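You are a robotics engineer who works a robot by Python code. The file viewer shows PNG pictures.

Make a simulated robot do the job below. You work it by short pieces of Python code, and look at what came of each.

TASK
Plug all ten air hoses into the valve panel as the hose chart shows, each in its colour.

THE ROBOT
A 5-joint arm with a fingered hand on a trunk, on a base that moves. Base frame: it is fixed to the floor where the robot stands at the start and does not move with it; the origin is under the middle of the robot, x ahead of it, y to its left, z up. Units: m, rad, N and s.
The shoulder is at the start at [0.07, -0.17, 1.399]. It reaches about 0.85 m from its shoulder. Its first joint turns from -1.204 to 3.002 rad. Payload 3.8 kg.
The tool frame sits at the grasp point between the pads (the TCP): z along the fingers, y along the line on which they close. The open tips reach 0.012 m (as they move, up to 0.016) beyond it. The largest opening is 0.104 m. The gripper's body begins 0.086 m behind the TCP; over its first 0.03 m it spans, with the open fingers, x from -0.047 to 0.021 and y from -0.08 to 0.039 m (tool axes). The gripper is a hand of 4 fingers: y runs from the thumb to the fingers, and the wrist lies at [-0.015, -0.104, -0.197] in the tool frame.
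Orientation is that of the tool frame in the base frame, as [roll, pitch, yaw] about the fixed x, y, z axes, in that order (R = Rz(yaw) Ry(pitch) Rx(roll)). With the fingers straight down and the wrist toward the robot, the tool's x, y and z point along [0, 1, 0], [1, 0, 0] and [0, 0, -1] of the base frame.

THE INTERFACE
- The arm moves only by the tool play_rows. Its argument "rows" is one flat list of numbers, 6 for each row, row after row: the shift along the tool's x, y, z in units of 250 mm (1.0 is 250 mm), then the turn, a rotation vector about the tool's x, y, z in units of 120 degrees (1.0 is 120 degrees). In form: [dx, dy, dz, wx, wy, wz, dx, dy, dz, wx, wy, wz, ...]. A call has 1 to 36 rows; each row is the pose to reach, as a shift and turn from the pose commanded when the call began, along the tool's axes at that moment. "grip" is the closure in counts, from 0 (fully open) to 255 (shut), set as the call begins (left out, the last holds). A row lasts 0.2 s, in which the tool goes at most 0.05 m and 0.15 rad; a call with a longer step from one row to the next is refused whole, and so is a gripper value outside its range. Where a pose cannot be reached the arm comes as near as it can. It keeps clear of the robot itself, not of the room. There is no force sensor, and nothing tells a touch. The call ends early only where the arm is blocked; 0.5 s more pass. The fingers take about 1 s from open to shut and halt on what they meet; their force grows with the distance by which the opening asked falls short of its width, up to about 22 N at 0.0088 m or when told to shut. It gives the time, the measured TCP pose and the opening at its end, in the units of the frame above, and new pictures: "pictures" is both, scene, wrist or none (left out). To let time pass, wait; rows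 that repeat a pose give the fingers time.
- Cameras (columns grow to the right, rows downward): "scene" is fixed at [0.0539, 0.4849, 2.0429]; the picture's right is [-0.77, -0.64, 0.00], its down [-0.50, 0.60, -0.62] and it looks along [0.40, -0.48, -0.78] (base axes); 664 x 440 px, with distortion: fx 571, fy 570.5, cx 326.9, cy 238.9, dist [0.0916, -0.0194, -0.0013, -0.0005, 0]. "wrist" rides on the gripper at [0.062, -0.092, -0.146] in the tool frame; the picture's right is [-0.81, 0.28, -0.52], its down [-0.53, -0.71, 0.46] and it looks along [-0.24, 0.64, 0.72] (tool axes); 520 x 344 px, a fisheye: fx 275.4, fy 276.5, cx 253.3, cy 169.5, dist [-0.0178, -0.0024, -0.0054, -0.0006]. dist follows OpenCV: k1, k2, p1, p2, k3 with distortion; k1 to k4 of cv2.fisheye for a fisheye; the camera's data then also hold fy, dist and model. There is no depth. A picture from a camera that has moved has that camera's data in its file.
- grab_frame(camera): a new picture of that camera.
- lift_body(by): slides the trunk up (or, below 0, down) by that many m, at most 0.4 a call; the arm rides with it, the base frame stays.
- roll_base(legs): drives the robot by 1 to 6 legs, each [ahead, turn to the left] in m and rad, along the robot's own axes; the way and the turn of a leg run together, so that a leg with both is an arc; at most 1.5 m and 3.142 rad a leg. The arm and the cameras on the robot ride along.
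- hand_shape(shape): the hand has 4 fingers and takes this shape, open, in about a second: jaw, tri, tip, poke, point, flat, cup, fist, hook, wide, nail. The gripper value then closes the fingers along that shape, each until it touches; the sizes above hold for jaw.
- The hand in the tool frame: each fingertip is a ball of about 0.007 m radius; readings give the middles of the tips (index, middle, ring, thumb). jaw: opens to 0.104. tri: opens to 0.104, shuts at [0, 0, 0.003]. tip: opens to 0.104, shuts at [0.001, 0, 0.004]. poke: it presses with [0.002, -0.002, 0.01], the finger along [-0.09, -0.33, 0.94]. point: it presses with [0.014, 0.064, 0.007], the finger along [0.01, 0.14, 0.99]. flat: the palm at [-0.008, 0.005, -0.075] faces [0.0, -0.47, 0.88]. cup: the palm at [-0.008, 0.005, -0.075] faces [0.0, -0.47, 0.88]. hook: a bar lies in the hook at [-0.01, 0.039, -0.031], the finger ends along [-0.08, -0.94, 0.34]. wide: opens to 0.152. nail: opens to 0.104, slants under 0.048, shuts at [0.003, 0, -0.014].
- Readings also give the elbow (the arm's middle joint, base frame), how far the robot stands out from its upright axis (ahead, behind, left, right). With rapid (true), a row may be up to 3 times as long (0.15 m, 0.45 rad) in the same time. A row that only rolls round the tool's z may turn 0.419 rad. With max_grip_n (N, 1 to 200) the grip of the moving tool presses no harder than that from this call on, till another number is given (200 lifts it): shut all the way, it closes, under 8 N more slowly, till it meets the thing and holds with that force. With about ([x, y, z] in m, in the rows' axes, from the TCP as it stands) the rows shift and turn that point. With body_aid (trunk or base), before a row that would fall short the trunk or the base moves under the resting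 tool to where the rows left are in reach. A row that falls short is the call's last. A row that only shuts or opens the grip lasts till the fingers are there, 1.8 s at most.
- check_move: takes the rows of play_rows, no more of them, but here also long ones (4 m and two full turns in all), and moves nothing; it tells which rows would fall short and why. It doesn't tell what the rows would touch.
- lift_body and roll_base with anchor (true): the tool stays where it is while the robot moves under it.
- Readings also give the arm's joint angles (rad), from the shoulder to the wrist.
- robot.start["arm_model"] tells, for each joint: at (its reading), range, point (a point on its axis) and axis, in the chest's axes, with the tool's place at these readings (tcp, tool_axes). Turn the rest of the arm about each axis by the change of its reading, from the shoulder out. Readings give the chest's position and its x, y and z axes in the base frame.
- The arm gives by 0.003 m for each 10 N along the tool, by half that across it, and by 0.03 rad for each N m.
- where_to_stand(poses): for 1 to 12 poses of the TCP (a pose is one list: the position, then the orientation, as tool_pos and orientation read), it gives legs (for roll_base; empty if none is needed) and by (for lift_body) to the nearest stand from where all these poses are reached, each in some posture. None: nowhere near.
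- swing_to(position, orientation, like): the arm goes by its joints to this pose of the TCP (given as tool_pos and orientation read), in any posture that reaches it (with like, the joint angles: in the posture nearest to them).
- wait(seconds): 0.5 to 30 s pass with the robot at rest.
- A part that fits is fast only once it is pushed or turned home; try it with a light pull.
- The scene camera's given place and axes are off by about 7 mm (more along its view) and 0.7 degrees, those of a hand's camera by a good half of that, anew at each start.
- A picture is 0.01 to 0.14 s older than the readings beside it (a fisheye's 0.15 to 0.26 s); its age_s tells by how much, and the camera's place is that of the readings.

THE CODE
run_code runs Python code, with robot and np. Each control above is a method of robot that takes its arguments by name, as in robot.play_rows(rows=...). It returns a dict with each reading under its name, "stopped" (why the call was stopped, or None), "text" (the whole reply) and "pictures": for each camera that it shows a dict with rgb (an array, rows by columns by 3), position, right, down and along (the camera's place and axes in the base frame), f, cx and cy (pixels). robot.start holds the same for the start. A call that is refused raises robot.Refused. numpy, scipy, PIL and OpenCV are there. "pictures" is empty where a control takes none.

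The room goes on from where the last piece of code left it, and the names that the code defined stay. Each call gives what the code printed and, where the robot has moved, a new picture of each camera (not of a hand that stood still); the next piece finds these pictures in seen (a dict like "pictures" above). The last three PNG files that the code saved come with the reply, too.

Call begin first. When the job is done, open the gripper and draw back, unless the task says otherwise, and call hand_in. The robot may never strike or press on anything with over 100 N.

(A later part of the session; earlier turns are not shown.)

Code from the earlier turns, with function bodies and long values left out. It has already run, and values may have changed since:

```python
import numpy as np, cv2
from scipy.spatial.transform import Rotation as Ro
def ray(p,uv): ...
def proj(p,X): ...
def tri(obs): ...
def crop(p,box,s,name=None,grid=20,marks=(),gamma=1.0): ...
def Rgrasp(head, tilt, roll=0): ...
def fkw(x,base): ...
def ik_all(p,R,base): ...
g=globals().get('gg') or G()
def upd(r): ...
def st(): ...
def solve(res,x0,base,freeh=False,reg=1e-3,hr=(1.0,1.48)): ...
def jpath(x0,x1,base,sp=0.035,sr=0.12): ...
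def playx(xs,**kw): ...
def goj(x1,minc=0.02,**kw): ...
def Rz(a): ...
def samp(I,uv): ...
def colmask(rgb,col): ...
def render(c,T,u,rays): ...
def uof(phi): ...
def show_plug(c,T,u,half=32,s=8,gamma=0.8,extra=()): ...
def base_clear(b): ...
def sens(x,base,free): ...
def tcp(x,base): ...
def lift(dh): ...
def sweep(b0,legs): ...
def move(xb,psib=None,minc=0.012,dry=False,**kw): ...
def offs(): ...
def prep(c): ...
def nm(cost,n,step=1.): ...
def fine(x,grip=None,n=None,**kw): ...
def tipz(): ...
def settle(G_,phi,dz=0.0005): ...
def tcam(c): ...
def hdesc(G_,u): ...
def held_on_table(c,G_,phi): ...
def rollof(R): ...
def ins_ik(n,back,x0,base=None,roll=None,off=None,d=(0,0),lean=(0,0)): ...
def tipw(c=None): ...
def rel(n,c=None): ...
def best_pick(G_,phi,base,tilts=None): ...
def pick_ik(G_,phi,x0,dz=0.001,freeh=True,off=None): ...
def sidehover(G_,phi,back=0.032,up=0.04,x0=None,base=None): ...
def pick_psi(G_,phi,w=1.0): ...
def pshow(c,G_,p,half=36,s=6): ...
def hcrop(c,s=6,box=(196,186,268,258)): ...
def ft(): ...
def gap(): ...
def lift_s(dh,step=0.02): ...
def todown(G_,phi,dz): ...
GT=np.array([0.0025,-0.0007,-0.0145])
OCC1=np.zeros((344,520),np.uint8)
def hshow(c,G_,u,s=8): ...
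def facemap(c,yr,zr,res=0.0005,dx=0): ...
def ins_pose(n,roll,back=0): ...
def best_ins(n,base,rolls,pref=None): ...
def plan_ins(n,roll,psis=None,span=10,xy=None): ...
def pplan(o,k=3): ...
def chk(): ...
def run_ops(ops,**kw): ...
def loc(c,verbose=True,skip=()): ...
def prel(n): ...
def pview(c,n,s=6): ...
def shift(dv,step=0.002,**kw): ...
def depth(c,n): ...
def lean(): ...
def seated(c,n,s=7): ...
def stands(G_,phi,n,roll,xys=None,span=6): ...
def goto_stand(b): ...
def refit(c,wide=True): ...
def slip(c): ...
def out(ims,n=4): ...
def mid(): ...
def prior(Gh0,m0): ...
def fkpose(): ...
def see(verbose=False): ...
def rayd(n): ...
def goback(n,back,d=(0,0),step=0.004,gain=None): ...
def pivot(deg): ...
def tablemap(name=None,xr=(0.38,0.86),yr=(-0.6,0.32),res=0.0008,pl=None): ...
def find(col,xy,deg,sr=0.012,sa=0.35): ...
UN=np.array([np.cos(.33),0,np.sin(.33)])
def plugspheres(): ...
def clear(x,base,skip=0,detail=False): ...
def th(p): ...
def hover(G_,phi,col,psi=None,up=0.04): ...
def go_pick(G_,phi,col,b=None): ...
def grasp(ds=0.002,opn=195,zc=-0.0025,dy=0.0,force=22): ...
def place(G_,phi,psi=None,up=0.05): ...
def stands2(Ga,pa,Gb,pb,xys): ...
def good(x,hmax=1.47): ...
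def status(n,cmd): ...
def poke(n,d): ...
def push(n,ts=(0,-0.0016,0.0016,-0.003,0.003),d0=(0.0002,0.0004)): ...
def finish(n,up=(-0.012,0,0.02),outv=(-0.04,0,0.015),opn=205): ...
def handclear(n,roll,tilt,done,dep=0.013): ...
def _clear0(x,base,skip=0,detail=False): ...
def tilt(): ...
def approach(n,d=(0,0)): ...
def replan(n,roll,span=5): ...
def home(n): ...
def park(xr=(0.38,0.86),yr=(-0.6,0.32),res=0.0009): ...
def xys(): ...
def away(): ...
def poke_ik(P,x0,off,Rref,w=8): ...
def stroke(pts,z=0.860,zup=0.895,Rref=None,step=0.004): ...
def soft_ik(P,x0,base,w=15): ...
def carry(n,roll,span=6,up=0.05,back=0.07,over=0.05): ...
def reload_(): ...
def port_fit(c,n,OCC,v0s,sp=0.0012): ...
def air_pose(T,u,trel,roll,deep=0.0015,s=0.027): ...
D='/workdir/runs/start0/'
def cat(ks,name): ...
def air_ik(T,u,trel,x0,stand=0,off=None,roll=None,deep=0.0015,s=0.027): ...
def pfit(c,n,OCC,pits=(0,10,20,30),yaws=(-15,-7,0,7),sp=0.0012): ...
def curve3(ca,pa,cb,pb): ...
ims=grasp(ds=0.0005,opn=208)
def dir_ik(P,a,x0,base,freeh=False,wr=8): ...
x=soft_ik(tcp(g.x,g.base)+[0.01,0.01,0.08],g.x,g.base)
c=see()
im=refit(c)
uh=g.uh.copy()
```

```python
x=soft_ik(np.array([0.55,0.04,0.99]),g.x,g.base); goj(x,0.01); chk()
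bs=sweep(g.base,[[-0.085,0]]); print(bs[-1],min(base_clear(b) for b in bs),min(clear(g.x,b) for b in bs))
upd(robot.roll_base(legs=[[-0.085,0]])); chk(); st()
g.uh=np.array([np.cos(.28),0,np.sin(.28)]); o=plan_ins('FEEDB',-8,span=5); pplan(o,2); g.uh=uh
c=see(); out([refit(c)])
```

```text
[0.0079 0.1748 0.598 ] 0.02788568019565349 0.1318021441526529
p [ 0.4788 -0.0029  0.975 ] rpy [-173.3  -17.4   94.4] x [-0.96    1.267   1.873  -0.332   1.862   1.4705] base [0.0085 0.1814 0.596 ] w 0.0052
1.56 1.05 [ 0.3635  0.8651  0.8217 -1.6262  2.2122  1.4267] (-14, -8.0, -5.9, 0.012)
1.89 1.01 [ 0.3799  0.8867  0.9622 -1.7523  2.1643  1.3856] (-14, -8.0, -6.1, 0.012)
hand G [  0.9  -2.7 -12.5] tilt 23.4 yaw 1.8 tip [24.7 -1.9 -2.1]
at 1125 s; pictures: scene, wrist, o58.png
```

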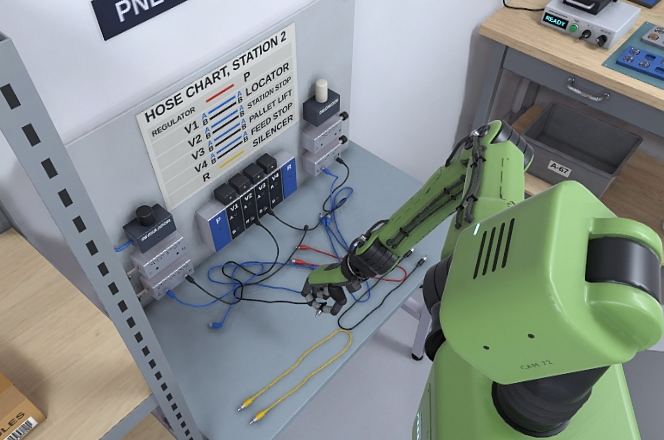

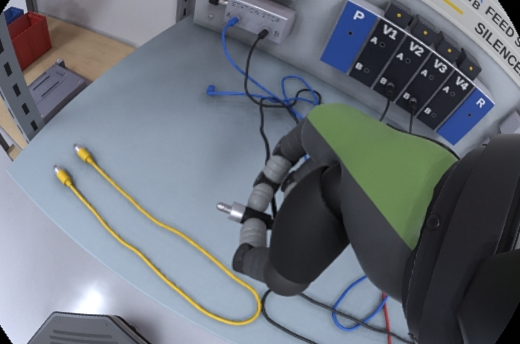

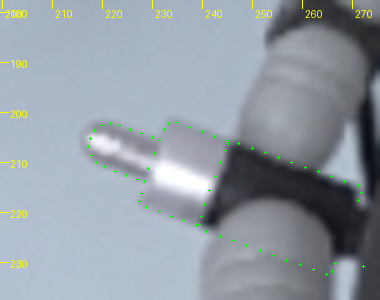

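```python
n='FEEDB'; ims=toport(n,-8,span=5,up=0); out(ims)
```

```text
1.56 1.05 [ 0.3628  0.8646  0.8219 -1.626   2.213   1.4275] (-14, -8.0, -5.9, 0.012)
move taltaltal clear 0.052 box [0.49 0.03 0.99] [0.66 0.16 1.08]
loc ['FEEDA', 'FEEDB', 'REG'] shift [1.  0.3 0.3] res [0.1 0.1 0. ]
hand G [  1.8  -3.  -11.7] tilt 18.6 yaw 3.6 tip [26.4 -1.4 -3.4]
tip mm [-47.1  -2.9  -1.8] axis deg [-4.1 -1.7] idx [  4.9   9.4 -13.3] th [  2.7 -12.3 -15. ] gap 21.9
final roll -7.6 clear 0.013 err 0.00 elbow 0.84
loc ['FEEDA', 'FEEDB', 'REG'] shift [ 0.  -0.1  0.1] res [0.1 0.  0. ]
hand G [  1.9  -2.9 -12.3] tilt 19.1 yaw 2.9 tip [26.4 -1.5 -3.8]
tip mm [-28.1   0.2   1.2] axis deg [ 0.5 -0.6] idx [  4.9   9.4 -13.3] th [  2.7 -12.3 -15. ] gap 21.9
loc ['FEEDA', 'FEEDB', 'REG'] shift [0.  0.  0.2] res [0.1 0.2 0. ]
hand G [  2.   -2.9 -12.1] tilt 19.1 yaw 2.7 tip [26.6 -1.7 -3.6]
tip mm [-13.6   0.4  -0.3] axis deg [0.2 0. ] idx [  4.9   9.4 -13.3] th [  2.7 -12.3 -15. ] gap 21.9
loc ['FEEDA', 'REG'] shift [0.1 0.  0. ] res [0. 0.]
tip mm [-4.1 -0.8 -0.4] axis deg [0.2 0.2] idx [  4.9   9.4 -13.3] th [  2.7 -12.3 -15. ] gap 21.9
at 1145 s; pictures: scene, wrist, o59.png
```

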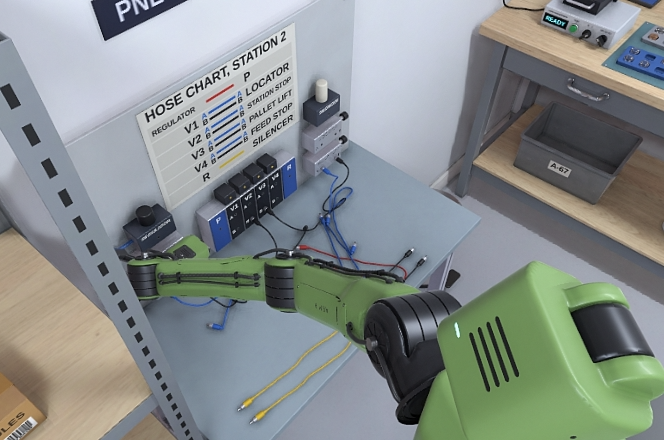

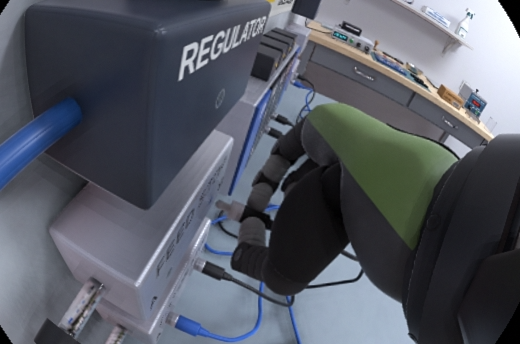

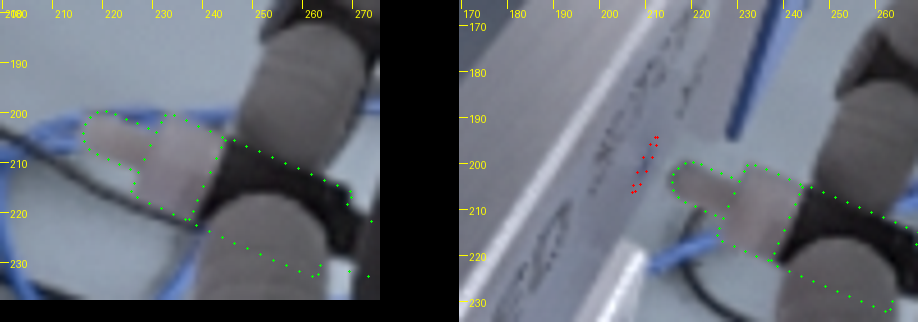

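```python
ims,ok=push(n)
if ok: ims+=finish(n)
out(ims)
```

```text
cmd 3.8 hand [ 3.1 -0.2  2. ] slip 1.3 side 1.0 depth 1.9 lean 0.5 gap 20.4
cmd 6.8 hand [ 4.4 -0.1  0.4] slip 1.7 side 1.0 depth 2.6 lean 1.2 gap 20.7
cmd 9.8 hand [ 6.3 -1.   0.8] slip 2.3 side 1.5 depth 4.0 lean 1.7 gap 20.6
cmd 12.8 hand [ 7.1 -0.1  0.2] slip 2.8 side 1.5 depth 4.4 lean 2.6 gap 20.6
cmd 14.8 hand [ 8.7 -0.2  0.5] slip 3.8 side 0.5 depth 4.9 lean 3.2 gap 20.6
cmd 16.8 hand [10.2 -0.6  0.7] slip 5.2 side -0.5 depth 4.9 lean 3.3 gap 21.8
cmd 18.8 hand [11.9 -0.   0.7] slip 6.2 side 0.0 depth 5.6 lean 3.4 gap 20.2
cmd 20.8 hand [14.5  0.3  0.5] slip 6.0 side -0.5 depth 8.5 lean 2.8 gap 20.4
cmd 11.3 hand [12.5 -0.2  0.9] slip 4.2 side 1.0 depth 8.3 lean -0.7 gap 21.2
FEEDB depth 7.8 mm
loc ['FEEDA', 'REG'] shift [0.4 0.7 0. ] res [0.1 0.1]
FEEDB depth 8.2 mm
at 1163 s; pictures: scene, wrist, o60.png
```

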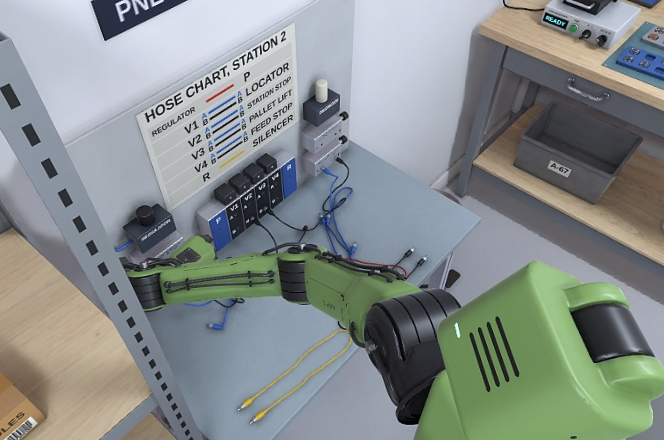

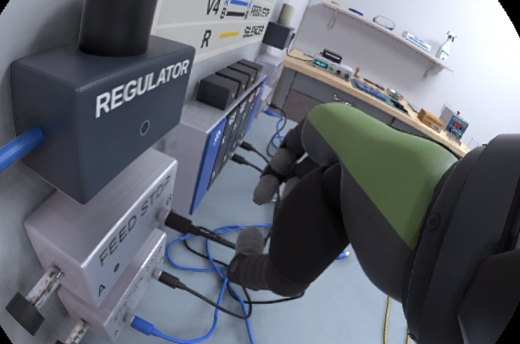

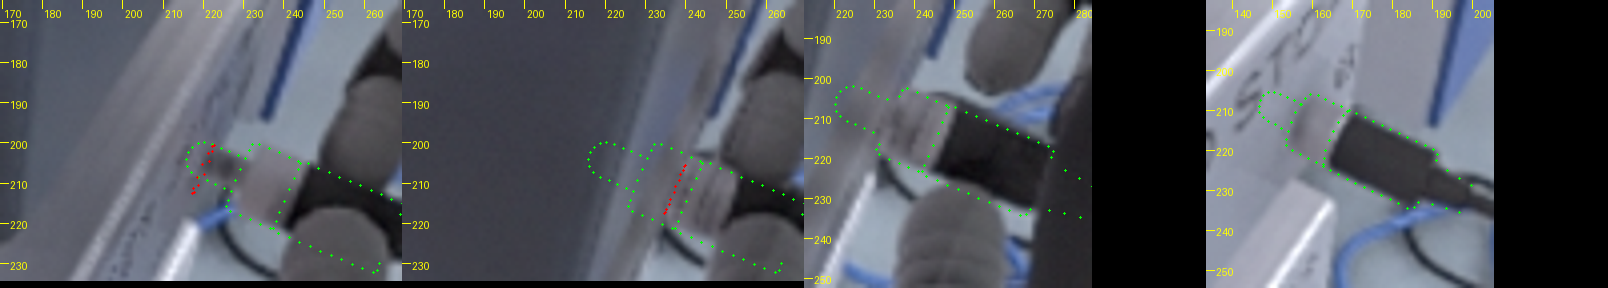

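```python
park(); crop(g.S,(150,170,450,400),4,'z.png',gamma=.8); st()
```

```text
p [0.4974 0.1782 1.0429] rpy [171.   -7.3  55.5] x [-0.607   0.922   2.414  -1.984   2.189   1.4277] base [0.0069 0.1775 1.053 ] w 0.0202
at 1167 s; pictures: scene, wrist, o61.png, z.png
```

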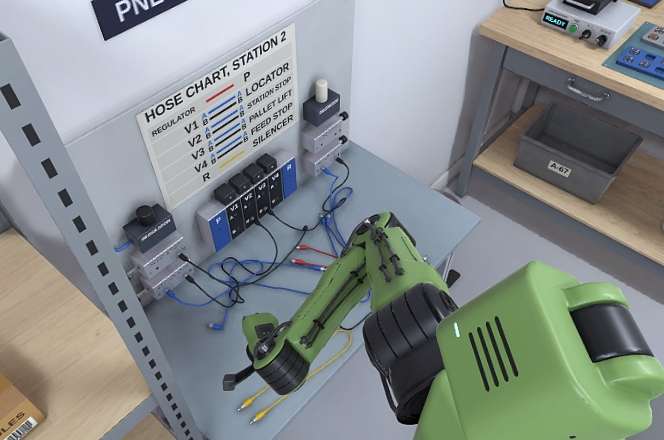

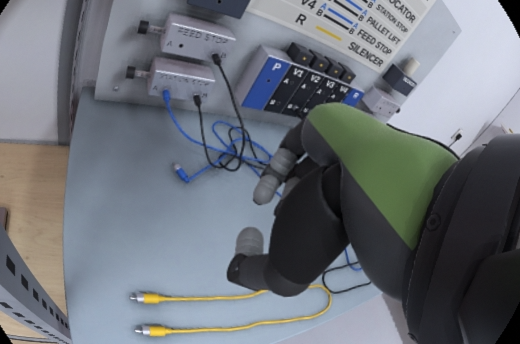

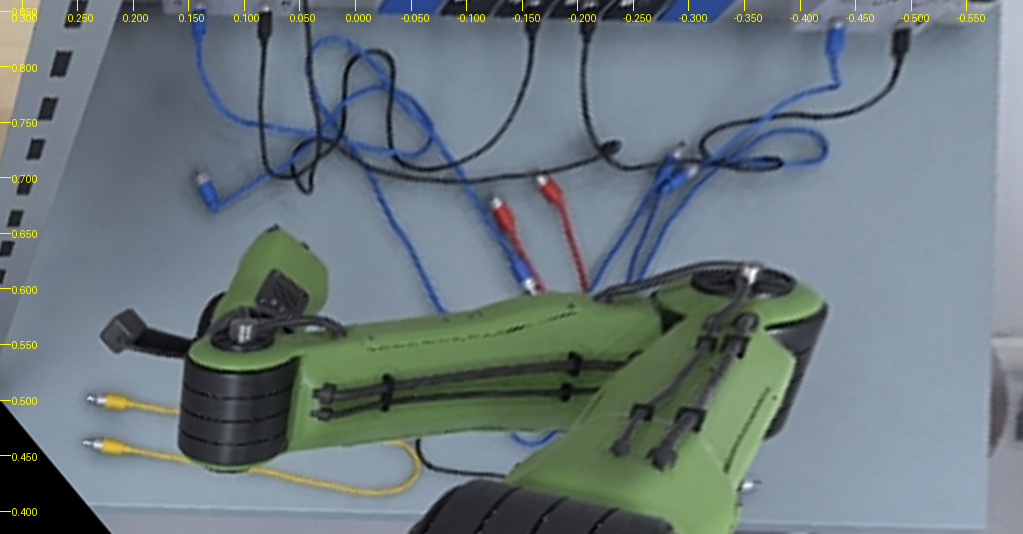

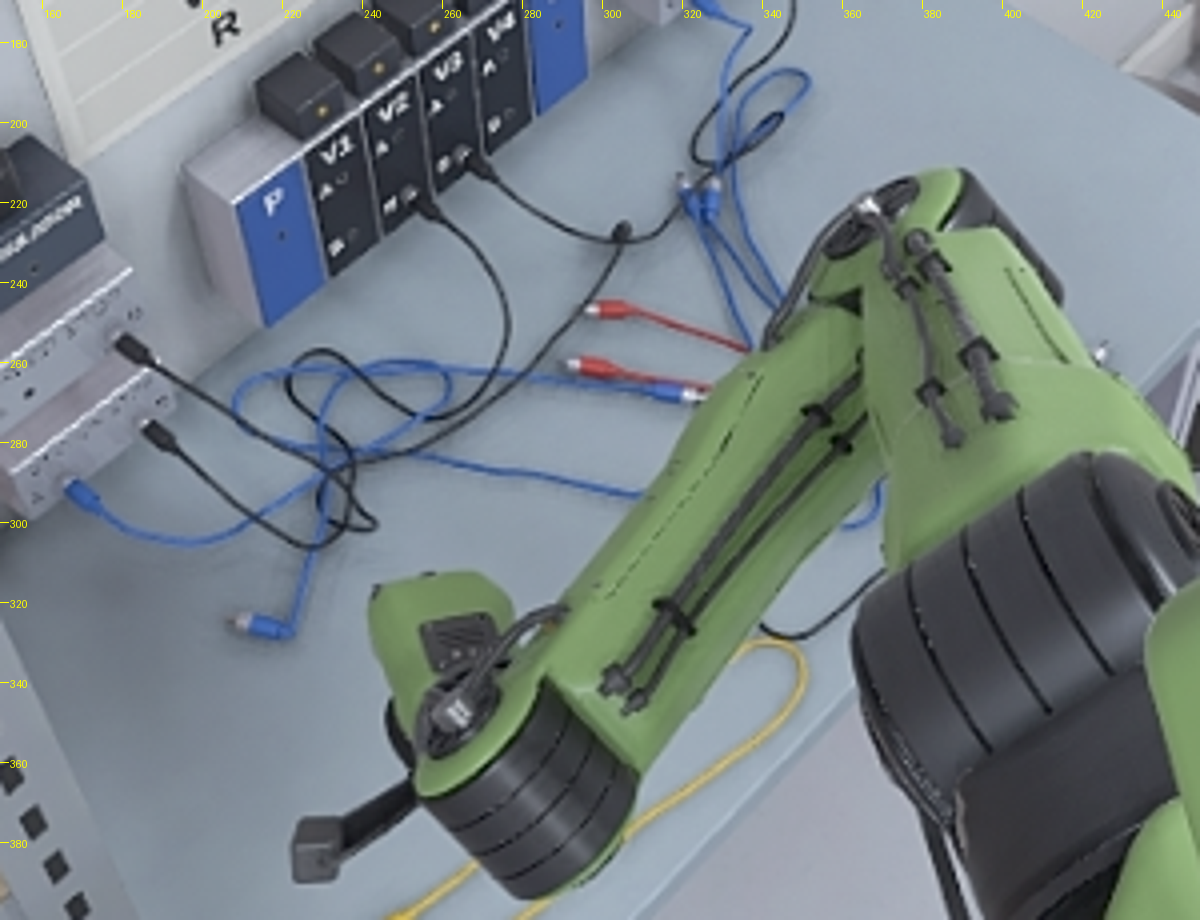

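```python
def pose_cands(P,hd,tl,psis=np.radians(np.arange(-10,100,2)),roll=0):
    o=[]; R=Rgrasp(np.radians(hd),np.radians(tl),np.radians(roll)); p=np.array(P)-R@GT
    for psi in psis:
        b=np.r_[g.base[:2],psi]
        if base_clear(b)<0.01: continue
        for x in ik_all(p,R,b):
            if good(x) and clear(x,b,4)>0.01: o.append((round(psi,2),x.round(2),round(sens(x,b,R[:,0])[0])))
    return o
for P,hd in (((0.69,-0.15,0.895),95),((0.69,-0.15,0.895),80),((0.56,-0.02,0.87),60),((0.56,-0.02,0.87),30)):
    print(P,hd); [print(' ',a) for a in pose_cands(P,hd,10)[::2]]
```

```text
(0.69, -0.15, 0.895) 95
  (np.float64(0.17), array([-0.82,  2.38,  1.27,  0.43,  2.56,  1.06]), 83)
  (np.float64(0.24), array([-0.87,  2.25,  1.3 ,  0.33,  2.48,  1.12]), 62)
  (np.float64(0.31), array([-0.91,  2.13,  1.3 ,  0.27,  2.42,  1.16]), 67)
  (np.float64(0.38), array([-0.93,  2.01,  1.29,  0.24,  2.35,  1.19]), 104)
  (np.float64(0.45), array([-0.94,  1.89,  1.26,  0.22,  2.29,  1.22]), 754)
  (np.float64(0.52), array([-0.94,  1.78,  1.22,  0.22,  2.23,  1.24]), 108)
  (np.float64(0.59), array([-0.94,  1.66,  1.17,  0.23,  2.17,  1.27]), 44)
  (np.float64(0.66), array([-0.93,  1.56,  1.11,  0.25,  2.12,  1.29]), 27)
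  (np.float64(0.73), array([-0.92,  1.45,  1.04,  0.28,  2.07,  1.31]), 19)
  (np.float64(0.8), array([-0.9 ,  1.35,  0.95,  0.32,  2.02,  1.33]), 15)
  (np.float64(0.87), array([-0.87,  1.26,  0.85,  0.37,  1.99,  1.34]), 14)
  (np.float64(0.94), array([-0.84,  1.18,  0.72,  0.45,  1.95,  1.36]), 14)
  (np.float64(1.01), array([-0.81,  1.1 ,  0.57,  0.54,  1.92,  1.37]), 16)
  (np.float64(1.4), array([ 2.29,  2.07,  0.9 , -1.8 , -0.92,  1.06]), 123)
  (np.float64(1.43), array([ 2.37,  2.17,  0.79, -1.63, -1.01,  1.15]), 96)
(0.69, -0.15, 0.895) 80
  (np.float64(0.14), array([-0.98,  2.48,  1.36,  0.12,  2.83,  1.13]), 45)
  (np.float64(0.21), array([-1.01,  2.36,  1.37,  0.06,  2.77,  1.16]), 36)
  (np.float64(0.28), array([-1.03,  2.25,  1.38,  0.01,  2.72,  1.19]), 34)
  (np.float64(0.35), array([-1.04,  2.13,  1.37, -0.01,  2.66,  1.21]), 36)
  (np.float64(0.42), array([-1.05,  2.01,  1.36, -0.04,  2.6 ,  1.23]), 42)
  (np.float64(0.49), array([-1.04,  1.89,  1.34, -0.04,  2.54,  1.25]), 62)
  (np.float64(0.56), array([-1.03,  1.77,  1.3 , -0.04,  2.48,  1.27]), 186)
  (np.float64(0.63), array([-1.02,  1.66,  1.25, -0.03,  2.42,  1.3 ]), 119)
  (np.float64(0.7), array([-1.  ,  1.54,  1.19, -0.  ,  2.36,  1.32]), 40)
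  (np.float64(0.77), array([-0.97,  1.42,  1.12,  0.03,  2.3 ,  1.34]), 23)
  (np.float64(0.84), array([-0.94,  1.31,  1.02,  0.08,  2.24,  1.36]), 17)
  (np.float64(0.91), array([-0.9 ,  1.22,  0.93,  0.12,  2.19,  1.37]), 14)
  (np.float64(0.98), array([-0.86,  1.13,  0.81,  0.18,  2.15,  1.38]), 13)
  (np.float64(1.05), array([-0.81,  1.04,  0.65,  0.28,  2.11,  1.4 ]), 15)
  (np.float64(1.12), array([-0.76,  0.98,  0.49,  0.37,  2.09,  1.4 ]), 19)
  (np.float64(1.5), array([ 2.23,  2.17,  0.99, -1.73, -0.67,  1.05]), 45)
  (np.float64(1.54), array([ 2.31,  2.25,  0.93, -1.59, -0.74,  1.12]), 420)
(0.56, -0.02, 0.87) 60
  (np.float64(0.1), array([ 0.24,  0.26,  2.01, -1.64,  0.7 ,  1.2 ]), 6)
  (np.float64(0.17), array([ 0.1 ,  0.32,  1.87, -1.38,  0.82,  1.29]), 6)
  (np.float64(0.24), array([ 0.02,  0.38,  1.77, -1.22,  0.93,  1.34]), 6)
  (np.float64(0.31), array([-0.07,  0.44,  1.68, -1.09,  1.05,  1.38]), 6)
  (np.float64(0.38), array([-0.09,  0.48,  1.64, -1.06,  1.13,  1.4 ]), 6)
  (np.float64(0.45), array([-0.12,  0.53,  1.61, -1.03,  1.23,  1.41]), 7)
  (np.float64(0.52), array([-0.13,  0.56,  1.59, -1.04,  1.3 ,  1.42]), 7)
  (np.float64(0.63), array([-0.7 ,  0.94,  1.59, -0.67,  1.92,  1.42]), 10)
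  (np.float64(0.7), array([-0.67,  0.9 ,  1.61, -0.76,  1.93,  1.42]), 9)
  (np.float64(0.77), array([-0.73,  0.95,  1.65, -0.81,  2.05,  1.41]), 10)
  (np.float64(0.84), array([-0.89,  1.09,  1.74, -0.85,  2.3 ,  1.38]), 13)
(0.56, -0.02, 0.87) 30
  (np.float64(0.42), array([ 0.01,  0.64,  2.06, -1.87,  1.58,  1.23]), 6)
  (np.float64(0.49), array([-0.12,  0.66,  1.95, -1.7 ,  1.73,  1.29]), 6)
  (np.float64(0.56), array([-0.22,  0.68,  1.85, -1.57,  1.84,  1.34]), 6)
  (np.float64(0.63), array([-0.3 ,  0.7 ,  1.74, -1.43,  1.95,  1.38]), 6)
  (np.float64(0.7), array([-0.36,  0.7 ,  1.65, -1.34,  2.04,  1.4 ]), 7)
  (np.float64(0.77), array([-0.42,  0.71,  1.55, -1.23,  2.14,  1.44]), 7)
  (np.float64(0.84), array([-0.44,  0.7 ,  1.47, -1.18,  2.2 ,  1.46]), 7)
at 1167 s; pictures: none, as the robot has not moved
```

```python
g.sp,g.sr=0.04,0.13; b=np.r_[g.base[:2],0.87]
xh=np.array([-0.9,1.24,0.92,0.25,2.08,1.36]); xa=soft_ik(np.array([0.60,-0.20,0.945]),xh,b); print(xa,clear(xa,b))
move(xa,0.87); cA=see(True)
xb=soft_ik(np.array([0.715,-0.21,0.965]),g.x,g.base); print(xb,clear(xb,g.base)); goj(xb); cB=see(True); st()
out([crop(cA,(60,20,320,280),2.5,gamma=.75),crop(cB,(60,100,320,344),2.5,gamma=.75)])
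```

```text
[-1.0046  1.2293  0.5609  1.0157  2.1133  1.36  ] 0.08490548298544542
move altalttalaltalt clear 0.043 box [ 0.5 -0.2  0.9] [0.61 0.16 1.08]
loc ['R', 'V4B'] shift [-0.2  1.1 -0.6] res [0.1 0.1]
[-0.8704  1.3014  0.5763  0.6003  2.1416  1.3616] 0.03440968057772436
loc ['P', 'V1A', 'V1B', 'V2A', 'V3A', 'V4A', 'V4B'] shift [-0.7  1.3 -0.3] res [0.  0.  0.1 0.1 0.  0.1 0.1]
p [ 0.7163 -0.2093  0.9484] rpy [179.2 -12.8  88.2] x [-0.867   1.3     0.574   0.604   2.138   1.3616] base [0.0093 0.1789 0.864 ] w 0.0202
at 1186 s; pictures: scene, wrist, o62.png
```

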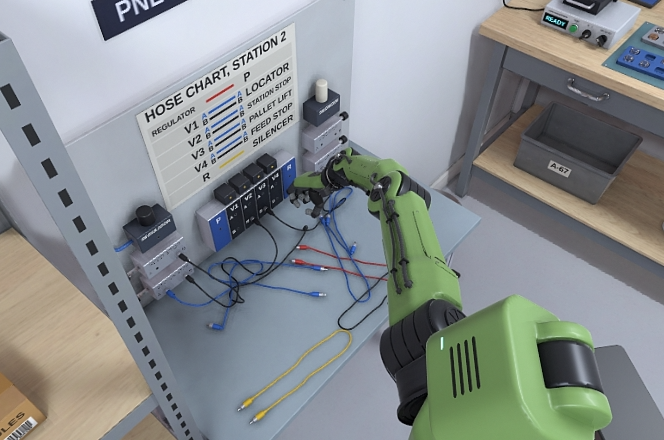

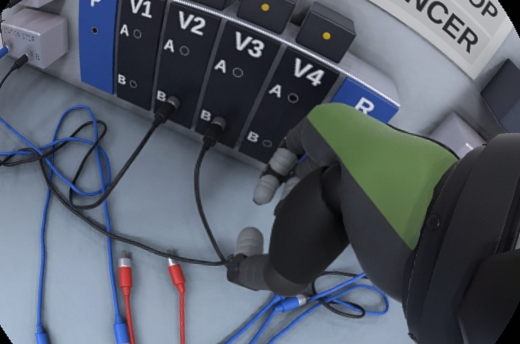

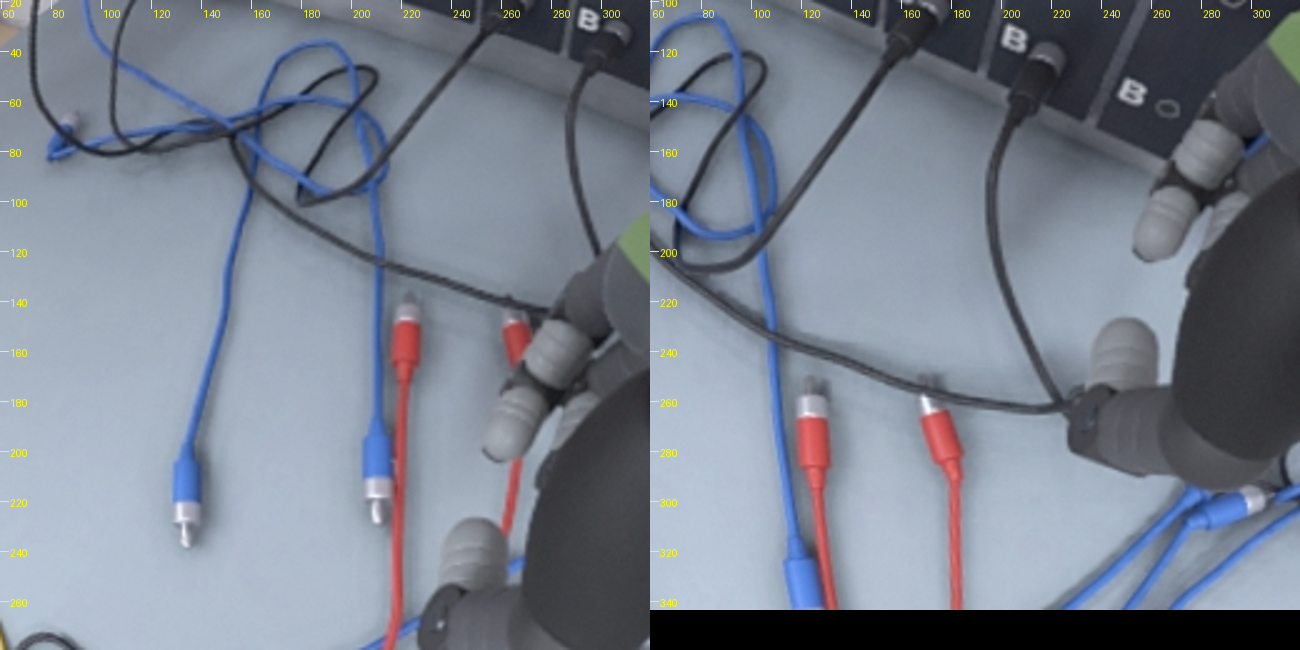

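```python
lib43='''
def hose3(cams,col,P0,d,half=0.009,sr=0.02,occ=None):
    Ms=[cv2.GaussianBlur(colmask(c['rgb'],col),(0,0),1.2)[...,None] for c in cams]
    P0=np.array(P0,float); d=np.array(d,float); d/=np.linalg.norm(d); e1=np.cross(d,[0,0,1.]); e1/=np.linalg.norm(e1); e2=np.cross(e1,d); s=np.linspace(-half,half,13)[:,None]
    def f(v):
        dd=d+e1*v[2]*.05+e2*v[3]*.05; return P0+(e1*v[0]+e2*v[1])*.001,dd/np.linalg.norm(dd)
    def cost(v):
        P,dd=f(v); return -sum(samp(M,proj(c,P+s*dd)).mean() for c,M in zip(cams,Ms))+1e-4*(v[2]**2+v[3]**2)
    r=np.arange(-sr,sr+1e-9,.002)*1000; v0=min([np.array([a,b,0,0.]) for a in r for b in r],key=cost)
    from scipy.optimize import minimize
    v=v0+minimize(lambda v:cost(v+v0),np.zeros(4),method='Nelder-Mead',options=dict(initial_simplex=np.r_[np.zeros((1,4)),np.eye(4)],xatol=.01,fatol=1e-5)).x
    return (*f(v),round(-cost(v)/len(cams),2))
'''
open(D+'lib43.py','w').write(lib43); exec(lib43)
for y in (-0.09,-0.11,-0.13,-0.145,-0.16,-0.17):
    print(hose3([cA,cB],'black',(0.685,y,0.88),(0,1,0),sr=0.024))
```

```text
(array([ 0.6984, -0.09  ,  0.8528]), array([ 0.3128,  0.6973, -0.645 ]), np.float64(0.55))
(array([ 0.6973, -0.11  ,  0.8564]), array([ 0.1656,  0.8257, -0.5392]), np.float64(0.61))
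(array([ 0.6989, -0.13  ,  0.8594]), array([-0.0939,  0.9947, -0.0431]), np.float64(0.62))
(array([ 0.6992, -0.145 ,  0.8615]), array([ 0.0112,  0.9868, -0.1615]), np.float64(0.61))
(array([ 0.7002, -0.16  ,  0.8635]), array([-0.1907,  0.9815, -0.0157]), np.float64(0.7))
(array([ 0.7017, -0.17  ,  0.8638]), array([-0.0565,  0.9889, -0.1373]), np.float64(0.76))
at 1186 s; pictures: none, as the robot has not moved
```

```python
xb=soft_ik(np.array([0.71,-0.275,0.965]),g.x,g.base); print(xb,clear(xb,g.base)); goj(xb); cB=see(True); st()
xa=soft_ik(np.array([0.63,-0.285,0.94]),g.x,g.base); print(xa,clear(xa,g.base)); goj(xa); cA=see(True); st()
out([crop(cA,(140,60,300,220),4,gamma=.75),crop(cB,(110,160,270,320),4,gamma=.75)])
```

```text
[-0.7535  1.2163  0.404   0.5611  2.001   1.3616] 0.041273604196103916
loc ['R', 'SIL', 'V1B', 'V2A', 'V3A', 'V4A', 'V4B'] shift [0.4 0.6 0. ] res [0.  0.2 0.  0.1 0.1 0.1 0.1]
p [ 0.7116 -0.2777  0.9489] rpy [172.7  -6.9  83.7] x [-0.764   1.222   0.405   0.565   2.011   1.3581] base [0.0093 0.1789 0.864 ] w 0.0202
[-0.6617  1.0855  0.1539  0.9605  1.8631  1.3581] 0.08171866391963256
loc ['LOCA', 'LOCB', 'R', 'SIL', 'V4A', 'V4B'] shift [ 0.7  0.2 -0.6] res [0.1 0.1 0.  0.2 0.  0.1]
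p [ 0.6302 -0.2846  0.9261] rpy [174.2 -14.7  89.8] x [-0.649   1.077   0.147   0.955   1.848   1.3626] base [0.0093 0.1789 0.864 ] w 0.0202
at 1189 s; pictures: scene, wrist, o63.png
```

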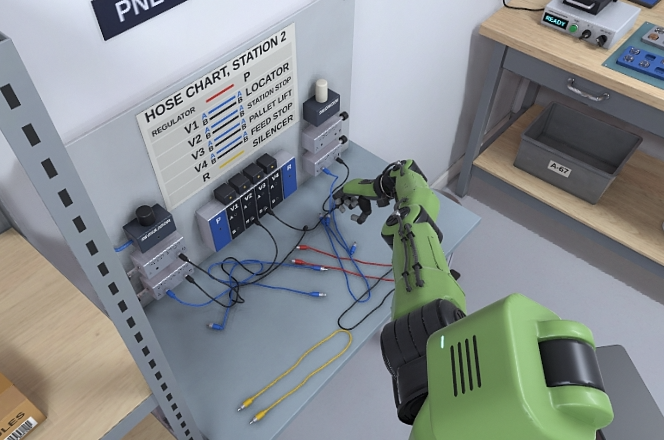

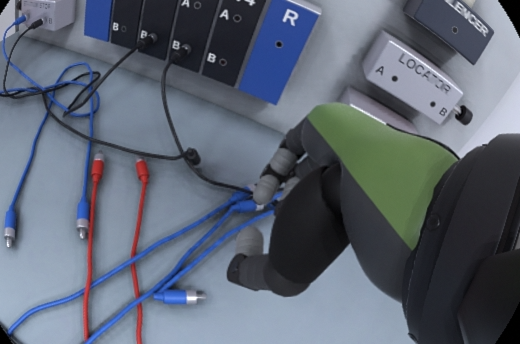

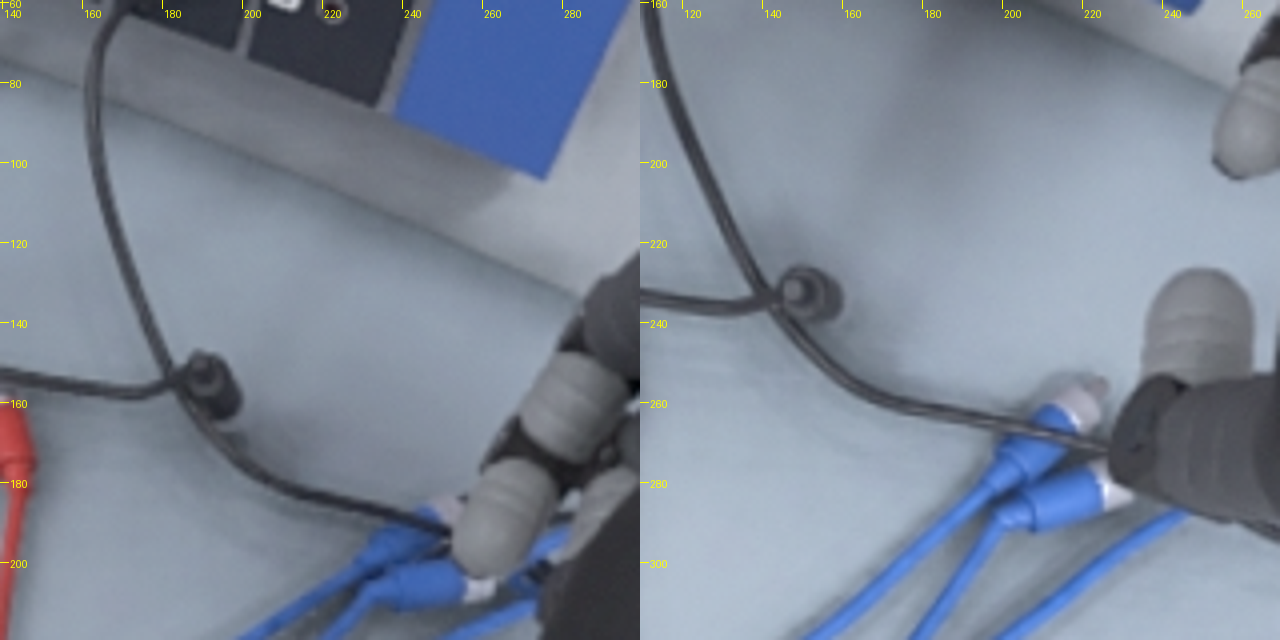

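```python
Tt,r=tri([(cA,(189.5,150.5)),(cB,(148,231.5))]); print('tail',Tt,r)
lib43+='''
def plug3(cams,col,tail,u0s,occ=None):
    """free 3D plug pose from its silhouette in several views"""
    D_=[]
    for c in cams:
        M=colmask(c['rgb'],col); uv=proj(c,tail); ys,xs=np.mgrid[max(0,int(uv[1])-45):min(344,int(uv[1])+45),max(0,int(uv[0])-45):min(520,int(uv[0])+45)]
        ok=OCC1[ys,xs]==0; D_.append((c,ray(c,np.c_[xs[ok],ys[ok]]),M[ys[ok],xs[ok]]))
    R_=[]
    for u0 in u0s:
        u0=np.array(u0,float); u0/=np.linalg.norm(u0)
        def f(v):
            u=Ro.from_rotvec(v[3:]*.08).apply(u0); return tail+v[:3]*.001+.0435*u,u
        cost=lambda v:-sum((render(c,*f(v),r)[0]*(m-.45)).sum() for c,r,m in D_)+0.3*(v[:3]**2).sum()
        v=nm(cost,6); R_.append((cost(v),*f(v)))
    R_.sort(key=lambda a:a[0]); [print(round(a[0],1),a[1],a[2]) for a in R_]
    return R_[0][1:]
'''
open(D+'lib43.py','w').write(lib43); exec(lib43)
T,u=plug3([cA,cB],'black',Tt,[(0.3,-0.2,-0.9),(0.1,-0.3,-0.9)])
for P,d in (((0.715,-0.19,0.885),(-0.4,-0.8,-0.45)),((0.705,-0.225,0.872),(-0.3,-0.9,-0.4)),((0.70,-0.245,0.86),(0,-1,-0.2))): print('V3B',hose3([cA,cB],'black',P,d,half=.005,sr=0.012))
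out([show_plug(cA,T,u,half=30,s=8),show_plug(cB,T,u,half=30,s=8)])
```

```text
tail [ 0.7112 -0.2154  0.8851] [array([-0.1,  0. ]), array([ 0.1, -0. ])]
-116.5 [ 0.7317 -0.2263  0.8508] [ 0.5669 -0.3303 -0.7547]
-116.5 [ 0.7319 -0.2262  0.8506] [ 0.5678 -0.3275 -0.7553]
V3B (array([ 0.7214, -0.1941,  0.8867]), array([-0.477 , -0.6924, -0.5413]), np.float64(0.61))
V3B (array([ 0.702 , -0.2266,  0.8779]), array([-0.2459, -0.798 , -0.5503]), np.float64(0.62))
V3B (array([ 0.7058, -0.2453,  0.8613]), array([ 0.1647, -0.9601, -0.2261]), np.float64(0.69))
at 1189 s; pictures: o64.png
```

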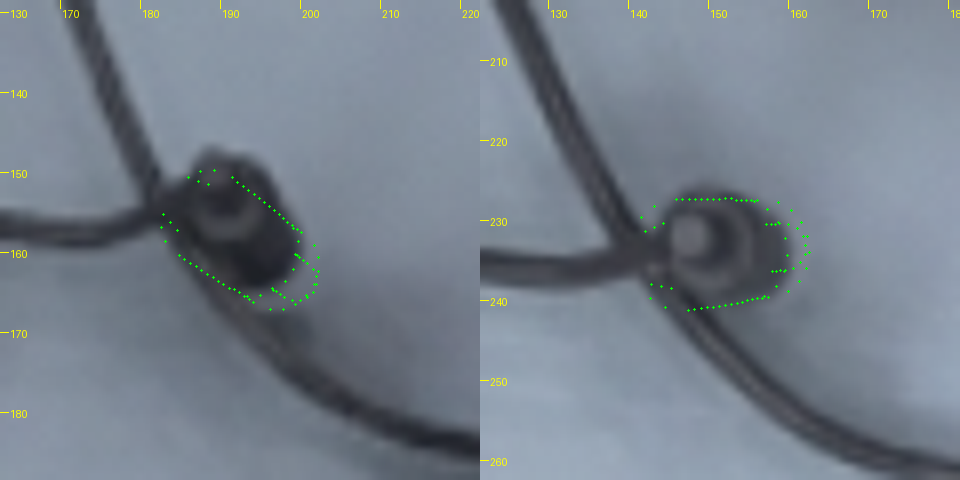

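```python
for y in (-0.175,-0.185,-0.195): print(hose3([cA,cB],'black',(0.70,y,0.868),(0,1,-.2),half=.005,sr=0.008))
lib43+='''
def hp_ik(P,hd,tl,x0,base=None,off=None,freeh=False,w=(40,15,25)):
    base=g.base if base is None else base; dp,dR=off or (np.zeros(3),np.eye(3)); Rt=Rgrasp(np.radians(hd),np.radians(tl)); w=np.array(w,float)
    def res(p,R):
        p=p+dp; R=dR@R; e=Ro.from_matrix(R@Rt.T).as_rotvec()@Rz(np.radians(hd)); return np.r_[(p+R@GT-P)*1000,e*w]
    x,e=solve(res,x0,base,freeh,reg=0.3,hr=(1.1,1.48)); r=res(*fkw(x,base)); return x,np.r_[np.linalg.norm(r[:3]),np.degrees(r[3:]/w)].round(1)
'''
open(D+'lib43.py','w').write(lib43); exec(lib43)
x,e=hp_ik(np.array([0.703,-0.19,0.863]),92,5,g.x,freeh=True); print(x,e,clear(x,g.base,4))
A=np.array([0.72,0.02]); arc=lambda a,r=0.21:A+r*np.array([-np.sin(np.radians(a)),-np.cos(np.radians(a))])
for a,z in [(5,0.93),(25,.93),(45,.93),(65,.93),(85,.93),(105,.93),(125,.92),(115,.89),(100,.862)]:
    x,e=hp_ik(np.r_[arc(a),z],92-a*0.8,5,x,w=(20,8,10)); print(a,x.round(2),e,round(clear(x,g.base,4),3))
```

```text
(array([ 0.7016, -0.1754,  0.8658]), array([ 0.1287,  0.8184, -0.56  ]), np.float64(0.72))
(array([ 0.7036, -0.1851,  0.8673]), array([-0.2027,  0.9689, -0.1419]), np.float64(0.65))
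(array([ 0.7057, -0.1948,  0.8689]), array([-0.1907,  0.9642, -0.184 ]), np.float64(0.59))
[-0.9315  1.3074  0.7719  0.3761  2.0313  1.2961] [ 0. -0. -0.  0.] 0.030429832293896515
5 [-0.84  1.31  0.46  0.91  2.11  1.3 ] [  0.1   2.4 -15.1   8.5] 0.027
25 [-0.48  1.09  0.07  1.45  2.09  1.3 ] [  0.3   2.8 -42.6  23.8] 0.08
45 [-0.45  1.02  0.06  1.75  1.95  1.3 ] [  0.6  11.8 -52.4  53.9] 0.073
65 [-0.35  0.93  0.12  1.98  1.78  1.3 ] [  1.7  18.4 -67.9  82.4] 0.035
85 [-0.39  0.91  0.46  1.98  1.46  1.3 ] [  1.6  19.2 -81.5 115.6] 0.002
105 [-0.26  0.82  0.56  1.98  1.21  1.3 ] [   1.5   14.1 -103.2  129.8] -0.036
125 [-0.02  0.69  0.42  1.98  1.02  1.3 ] [   1.4    9.5 -120.5  128.7] -0.076
115 [-0.07  0.67  0.32  1.98  1.15  1.3 ] [   1.5   12.9 -106.3  122.4] -0.091
100 [-0.1   0.67  0.12  1.98  1.38  1.3 ] [  1.7  16.8 -89.2 106.7] -0.093
at 1189 s; pictures: none, as the robot has not moved
```

```python
x0,e=hp_ik(np.array([0.7046,-0.19,0.863]),95,5,g.x,freeh=True); x=x0.copy(); x[5]+=0.07; WP=[]
for a,z in [(25,.935),(50,.935),(75,.935),(100,.93),(122,.92),(122,.885),(100,.862)]:
    best=None
    for s in (x,np.array([-0.6,0.9,1.4,-0.8,2.0,1.45]),np.array([-0.4,0.7,1.5,-1.3,2.2,1.45])):
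        y,e=hp_ik(np.r_[arc(a),z],95-a*0.55,5,s,freeh=True,w=(20,5,8)); sc=np.abs(e*[5,1,.3,.4]).sum()+np.abs(y-x).sum()*3
        if best is None or sc<best[0]: best=(sc,y,e)
    _,x,e=best; WP.append(x); print(a,arc(a).round(3),x.round(2),e,round(clear(x,g.base,4),3))
```

```text
25 [ 0.631 -0.17 ] [-0.84  1.08  0.98  0.02  1.94  1.46] [ 0.   0.  -0.2  0. ] 0.079
50 [ 0.559 -0.115] [-0.98  1.07  1.48 -0.62  2.16  1.48] [ 0.   0.5  5.1 -1.2] 0.124
75 [ 0.517 -0.034] [-0.91  0.98  1.79 -1.02  2.28  1.47] [ 0.   0.   0.1 -0. ] 0.123
100 [0.513 0.056] [-0.56  0.72  1.88 -1.47  2.11  1.45] [0. 0. 0. 0.] 0.118
122 [0.542 0.131] [-0.23  0.62  1.92 -1.89  2.06  1.38] [0. 0. 0. 0.] 0.075
122 [0.542 0.131] [-0.23  0.62  1.92 -1.89  2.06  1.35] [0. 0. 0. 0.] 0.073
100 [0.513 0.056] [-0.56  0.72  1.88 -1.47  2.11  1.39] [0. 0. 0. 0.] 0.05
at 1189 s; pictures: none, as the robot has not moved
```

```python
g.sp,g.sr=0.025,0.1; upd(robot.play_rows(rows=[0]*6,grip=212))
PH=np.array([0.7042,-0.19,0.8625])
x=x0.copy(); x[5]=g.x[5]; goj(x,0.01); c=see(True)
x,e=hp_ik(PH-[0.002,0,0],95,5,np.r_[g.x[:5],x0[5]],off=offs(),freeh=True); fine(x); lift(x[5]+0.03-g.x[5]); c1=see(True); print(tipz(),ft())
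lift(-0.018); c2=see(True); print(tipz())
mk=lambda c:[tuple(proj(c,np.array(P))) for P in ([0.7016,-0.1754,0.8658],[0.7036,-0.1851,0.8673],[0.7057,-0.1948,0.8689])]
out([crop(c,(190,160,300,270),5,gamma=.7,marks=mk(c)) for c in (c1,c2)])
```

```text
loc ['V1B', 'V2A', 'V3A', 'V4A'] shift [-0.5  1.4 -0.3] res [0.  0.  0.  0.1]
loc ['R', 'V4A', 'V4B'] shift [ 0.6  0.9 -0.1] res [0.  0.  0.1]
[0.8928, 0.8933] idx [  3.2  15.6 -14.2] th [  1.4 -16.6 -14.9] gap 32.3
loc ['R', 'V4A', 'V4B'] shift [0.4 1.2 0.6] res [0.  0.  0.1]
[0.8745, 0.8751]
at 1195 s; pictures: scene, wrist, o65.png
```

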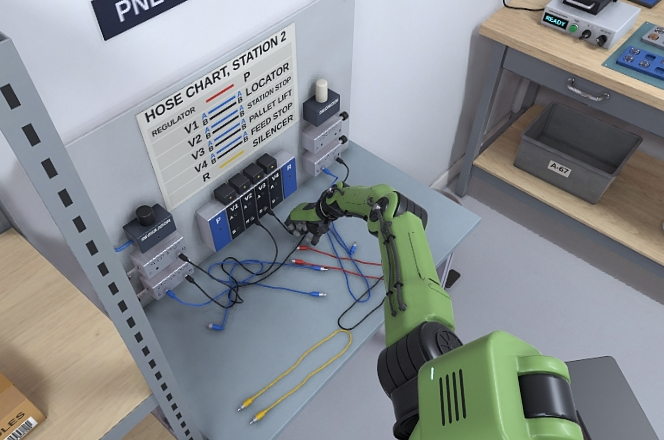

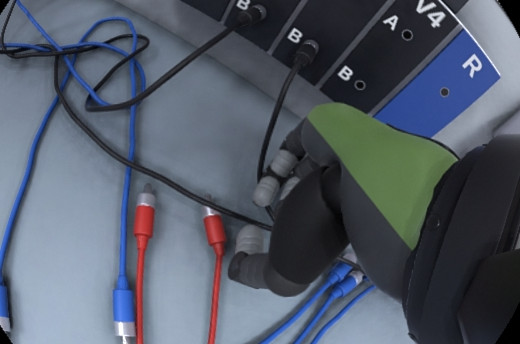

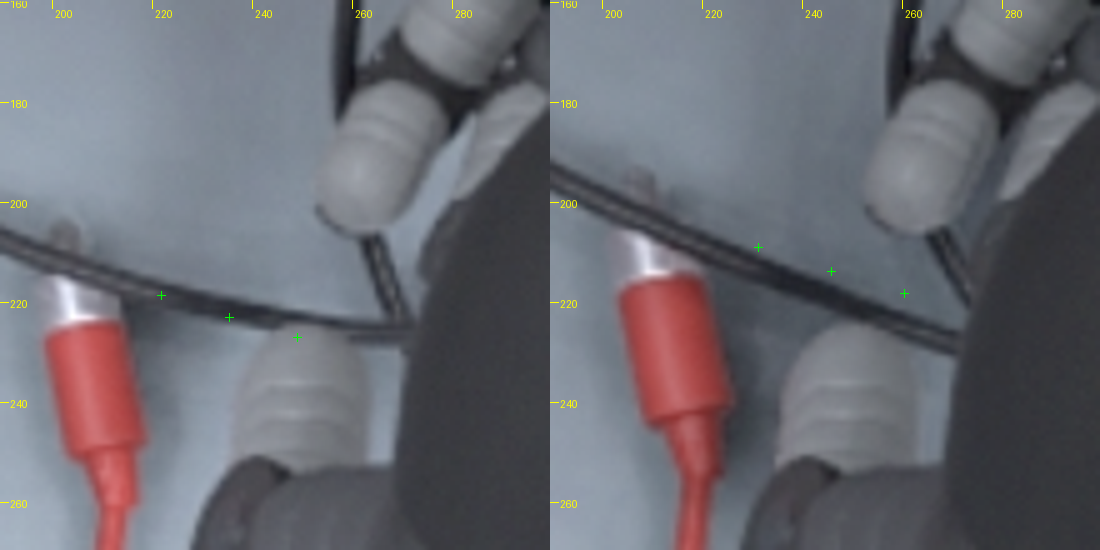

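```python
def hp_go(P,hd=95,tl=5,step=.004):
    x,e=hp_ik(np.array(P),hd,tl,g.x,off=offs(),w=(20,5,8)); playx(jpath(g.x,x,g.base,step,.04)); return e
upd(robot.play_rows(rows=[0]*6,grip=217))
print(hp_go([0.699,-0.174,0.876])); c1=see(); print(hp_go([0.701,-0.19,0.873])); c2=see(); lift(-0.012); c3=see(); print(tipz(),ft(),tcp(g.x,g.base))
out([crop(c,(190,150,300,270),4,gamma=.7) for c in (c1,c2,c3)])
```

```text
[ 0.   0.5 -5.   1.6]
[ 0.   0.  -0.5  0.1]
[0.8621, 0.8618] idx [  3.   15.3 -14.2] th [  1.7 -16.  -14. ] gap 31.3 [ 0.7017 -0.1898  0.8622]
at 1202 s; pictures: scene, wrist, o66.png
```

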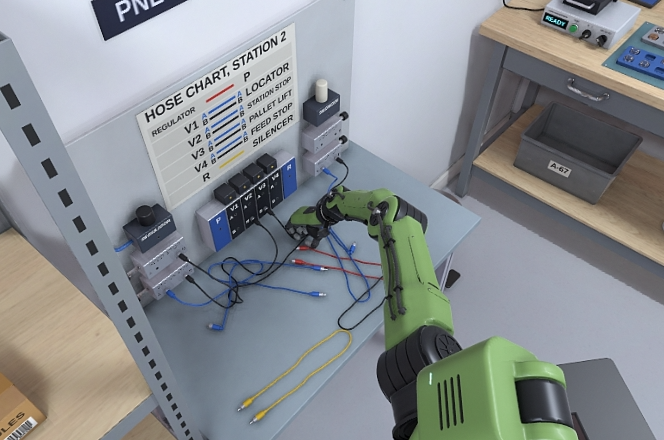

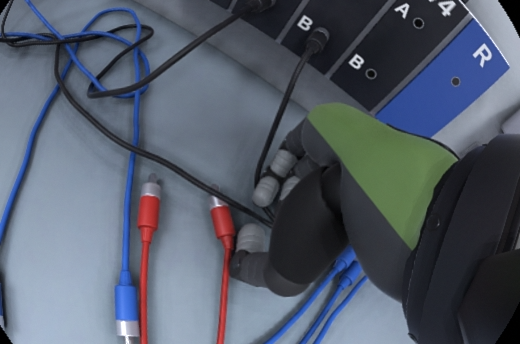

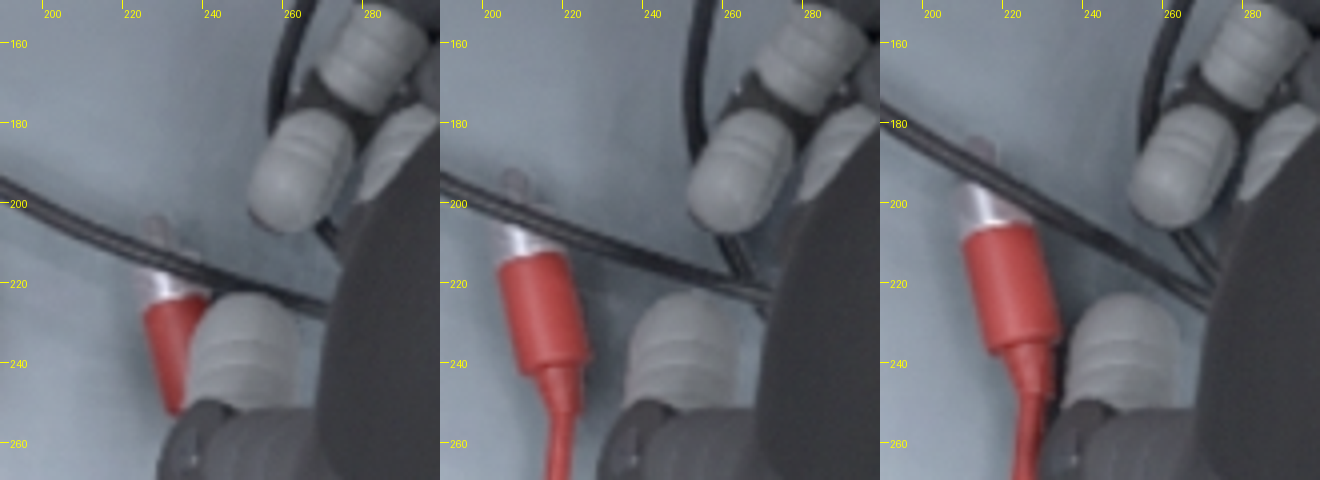

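```python
hp_go([0.7015,-0.189,0.8595]); upd(robot.play_rows(rows=[0]*6*5,grip=255,max_grip_n=8)); c1=see(); print(ft())
lift(0.012); c2=see(); lift(0.022); c3=see(); print(ft())
out([crop(c,(190,150,300,270),4,gamma=.7) for c in (c1,c2,c3)])
```

```text
idx [  3.6   7.6 -14.3] th [  2.   -5.7 -15.6] gap 13.5
idx [  3.6   7.6 -14.3] th [  2.   -5.7 -15.6] gap 13.5
at 1209 s; pictures: scene, wrist, o67.png
```

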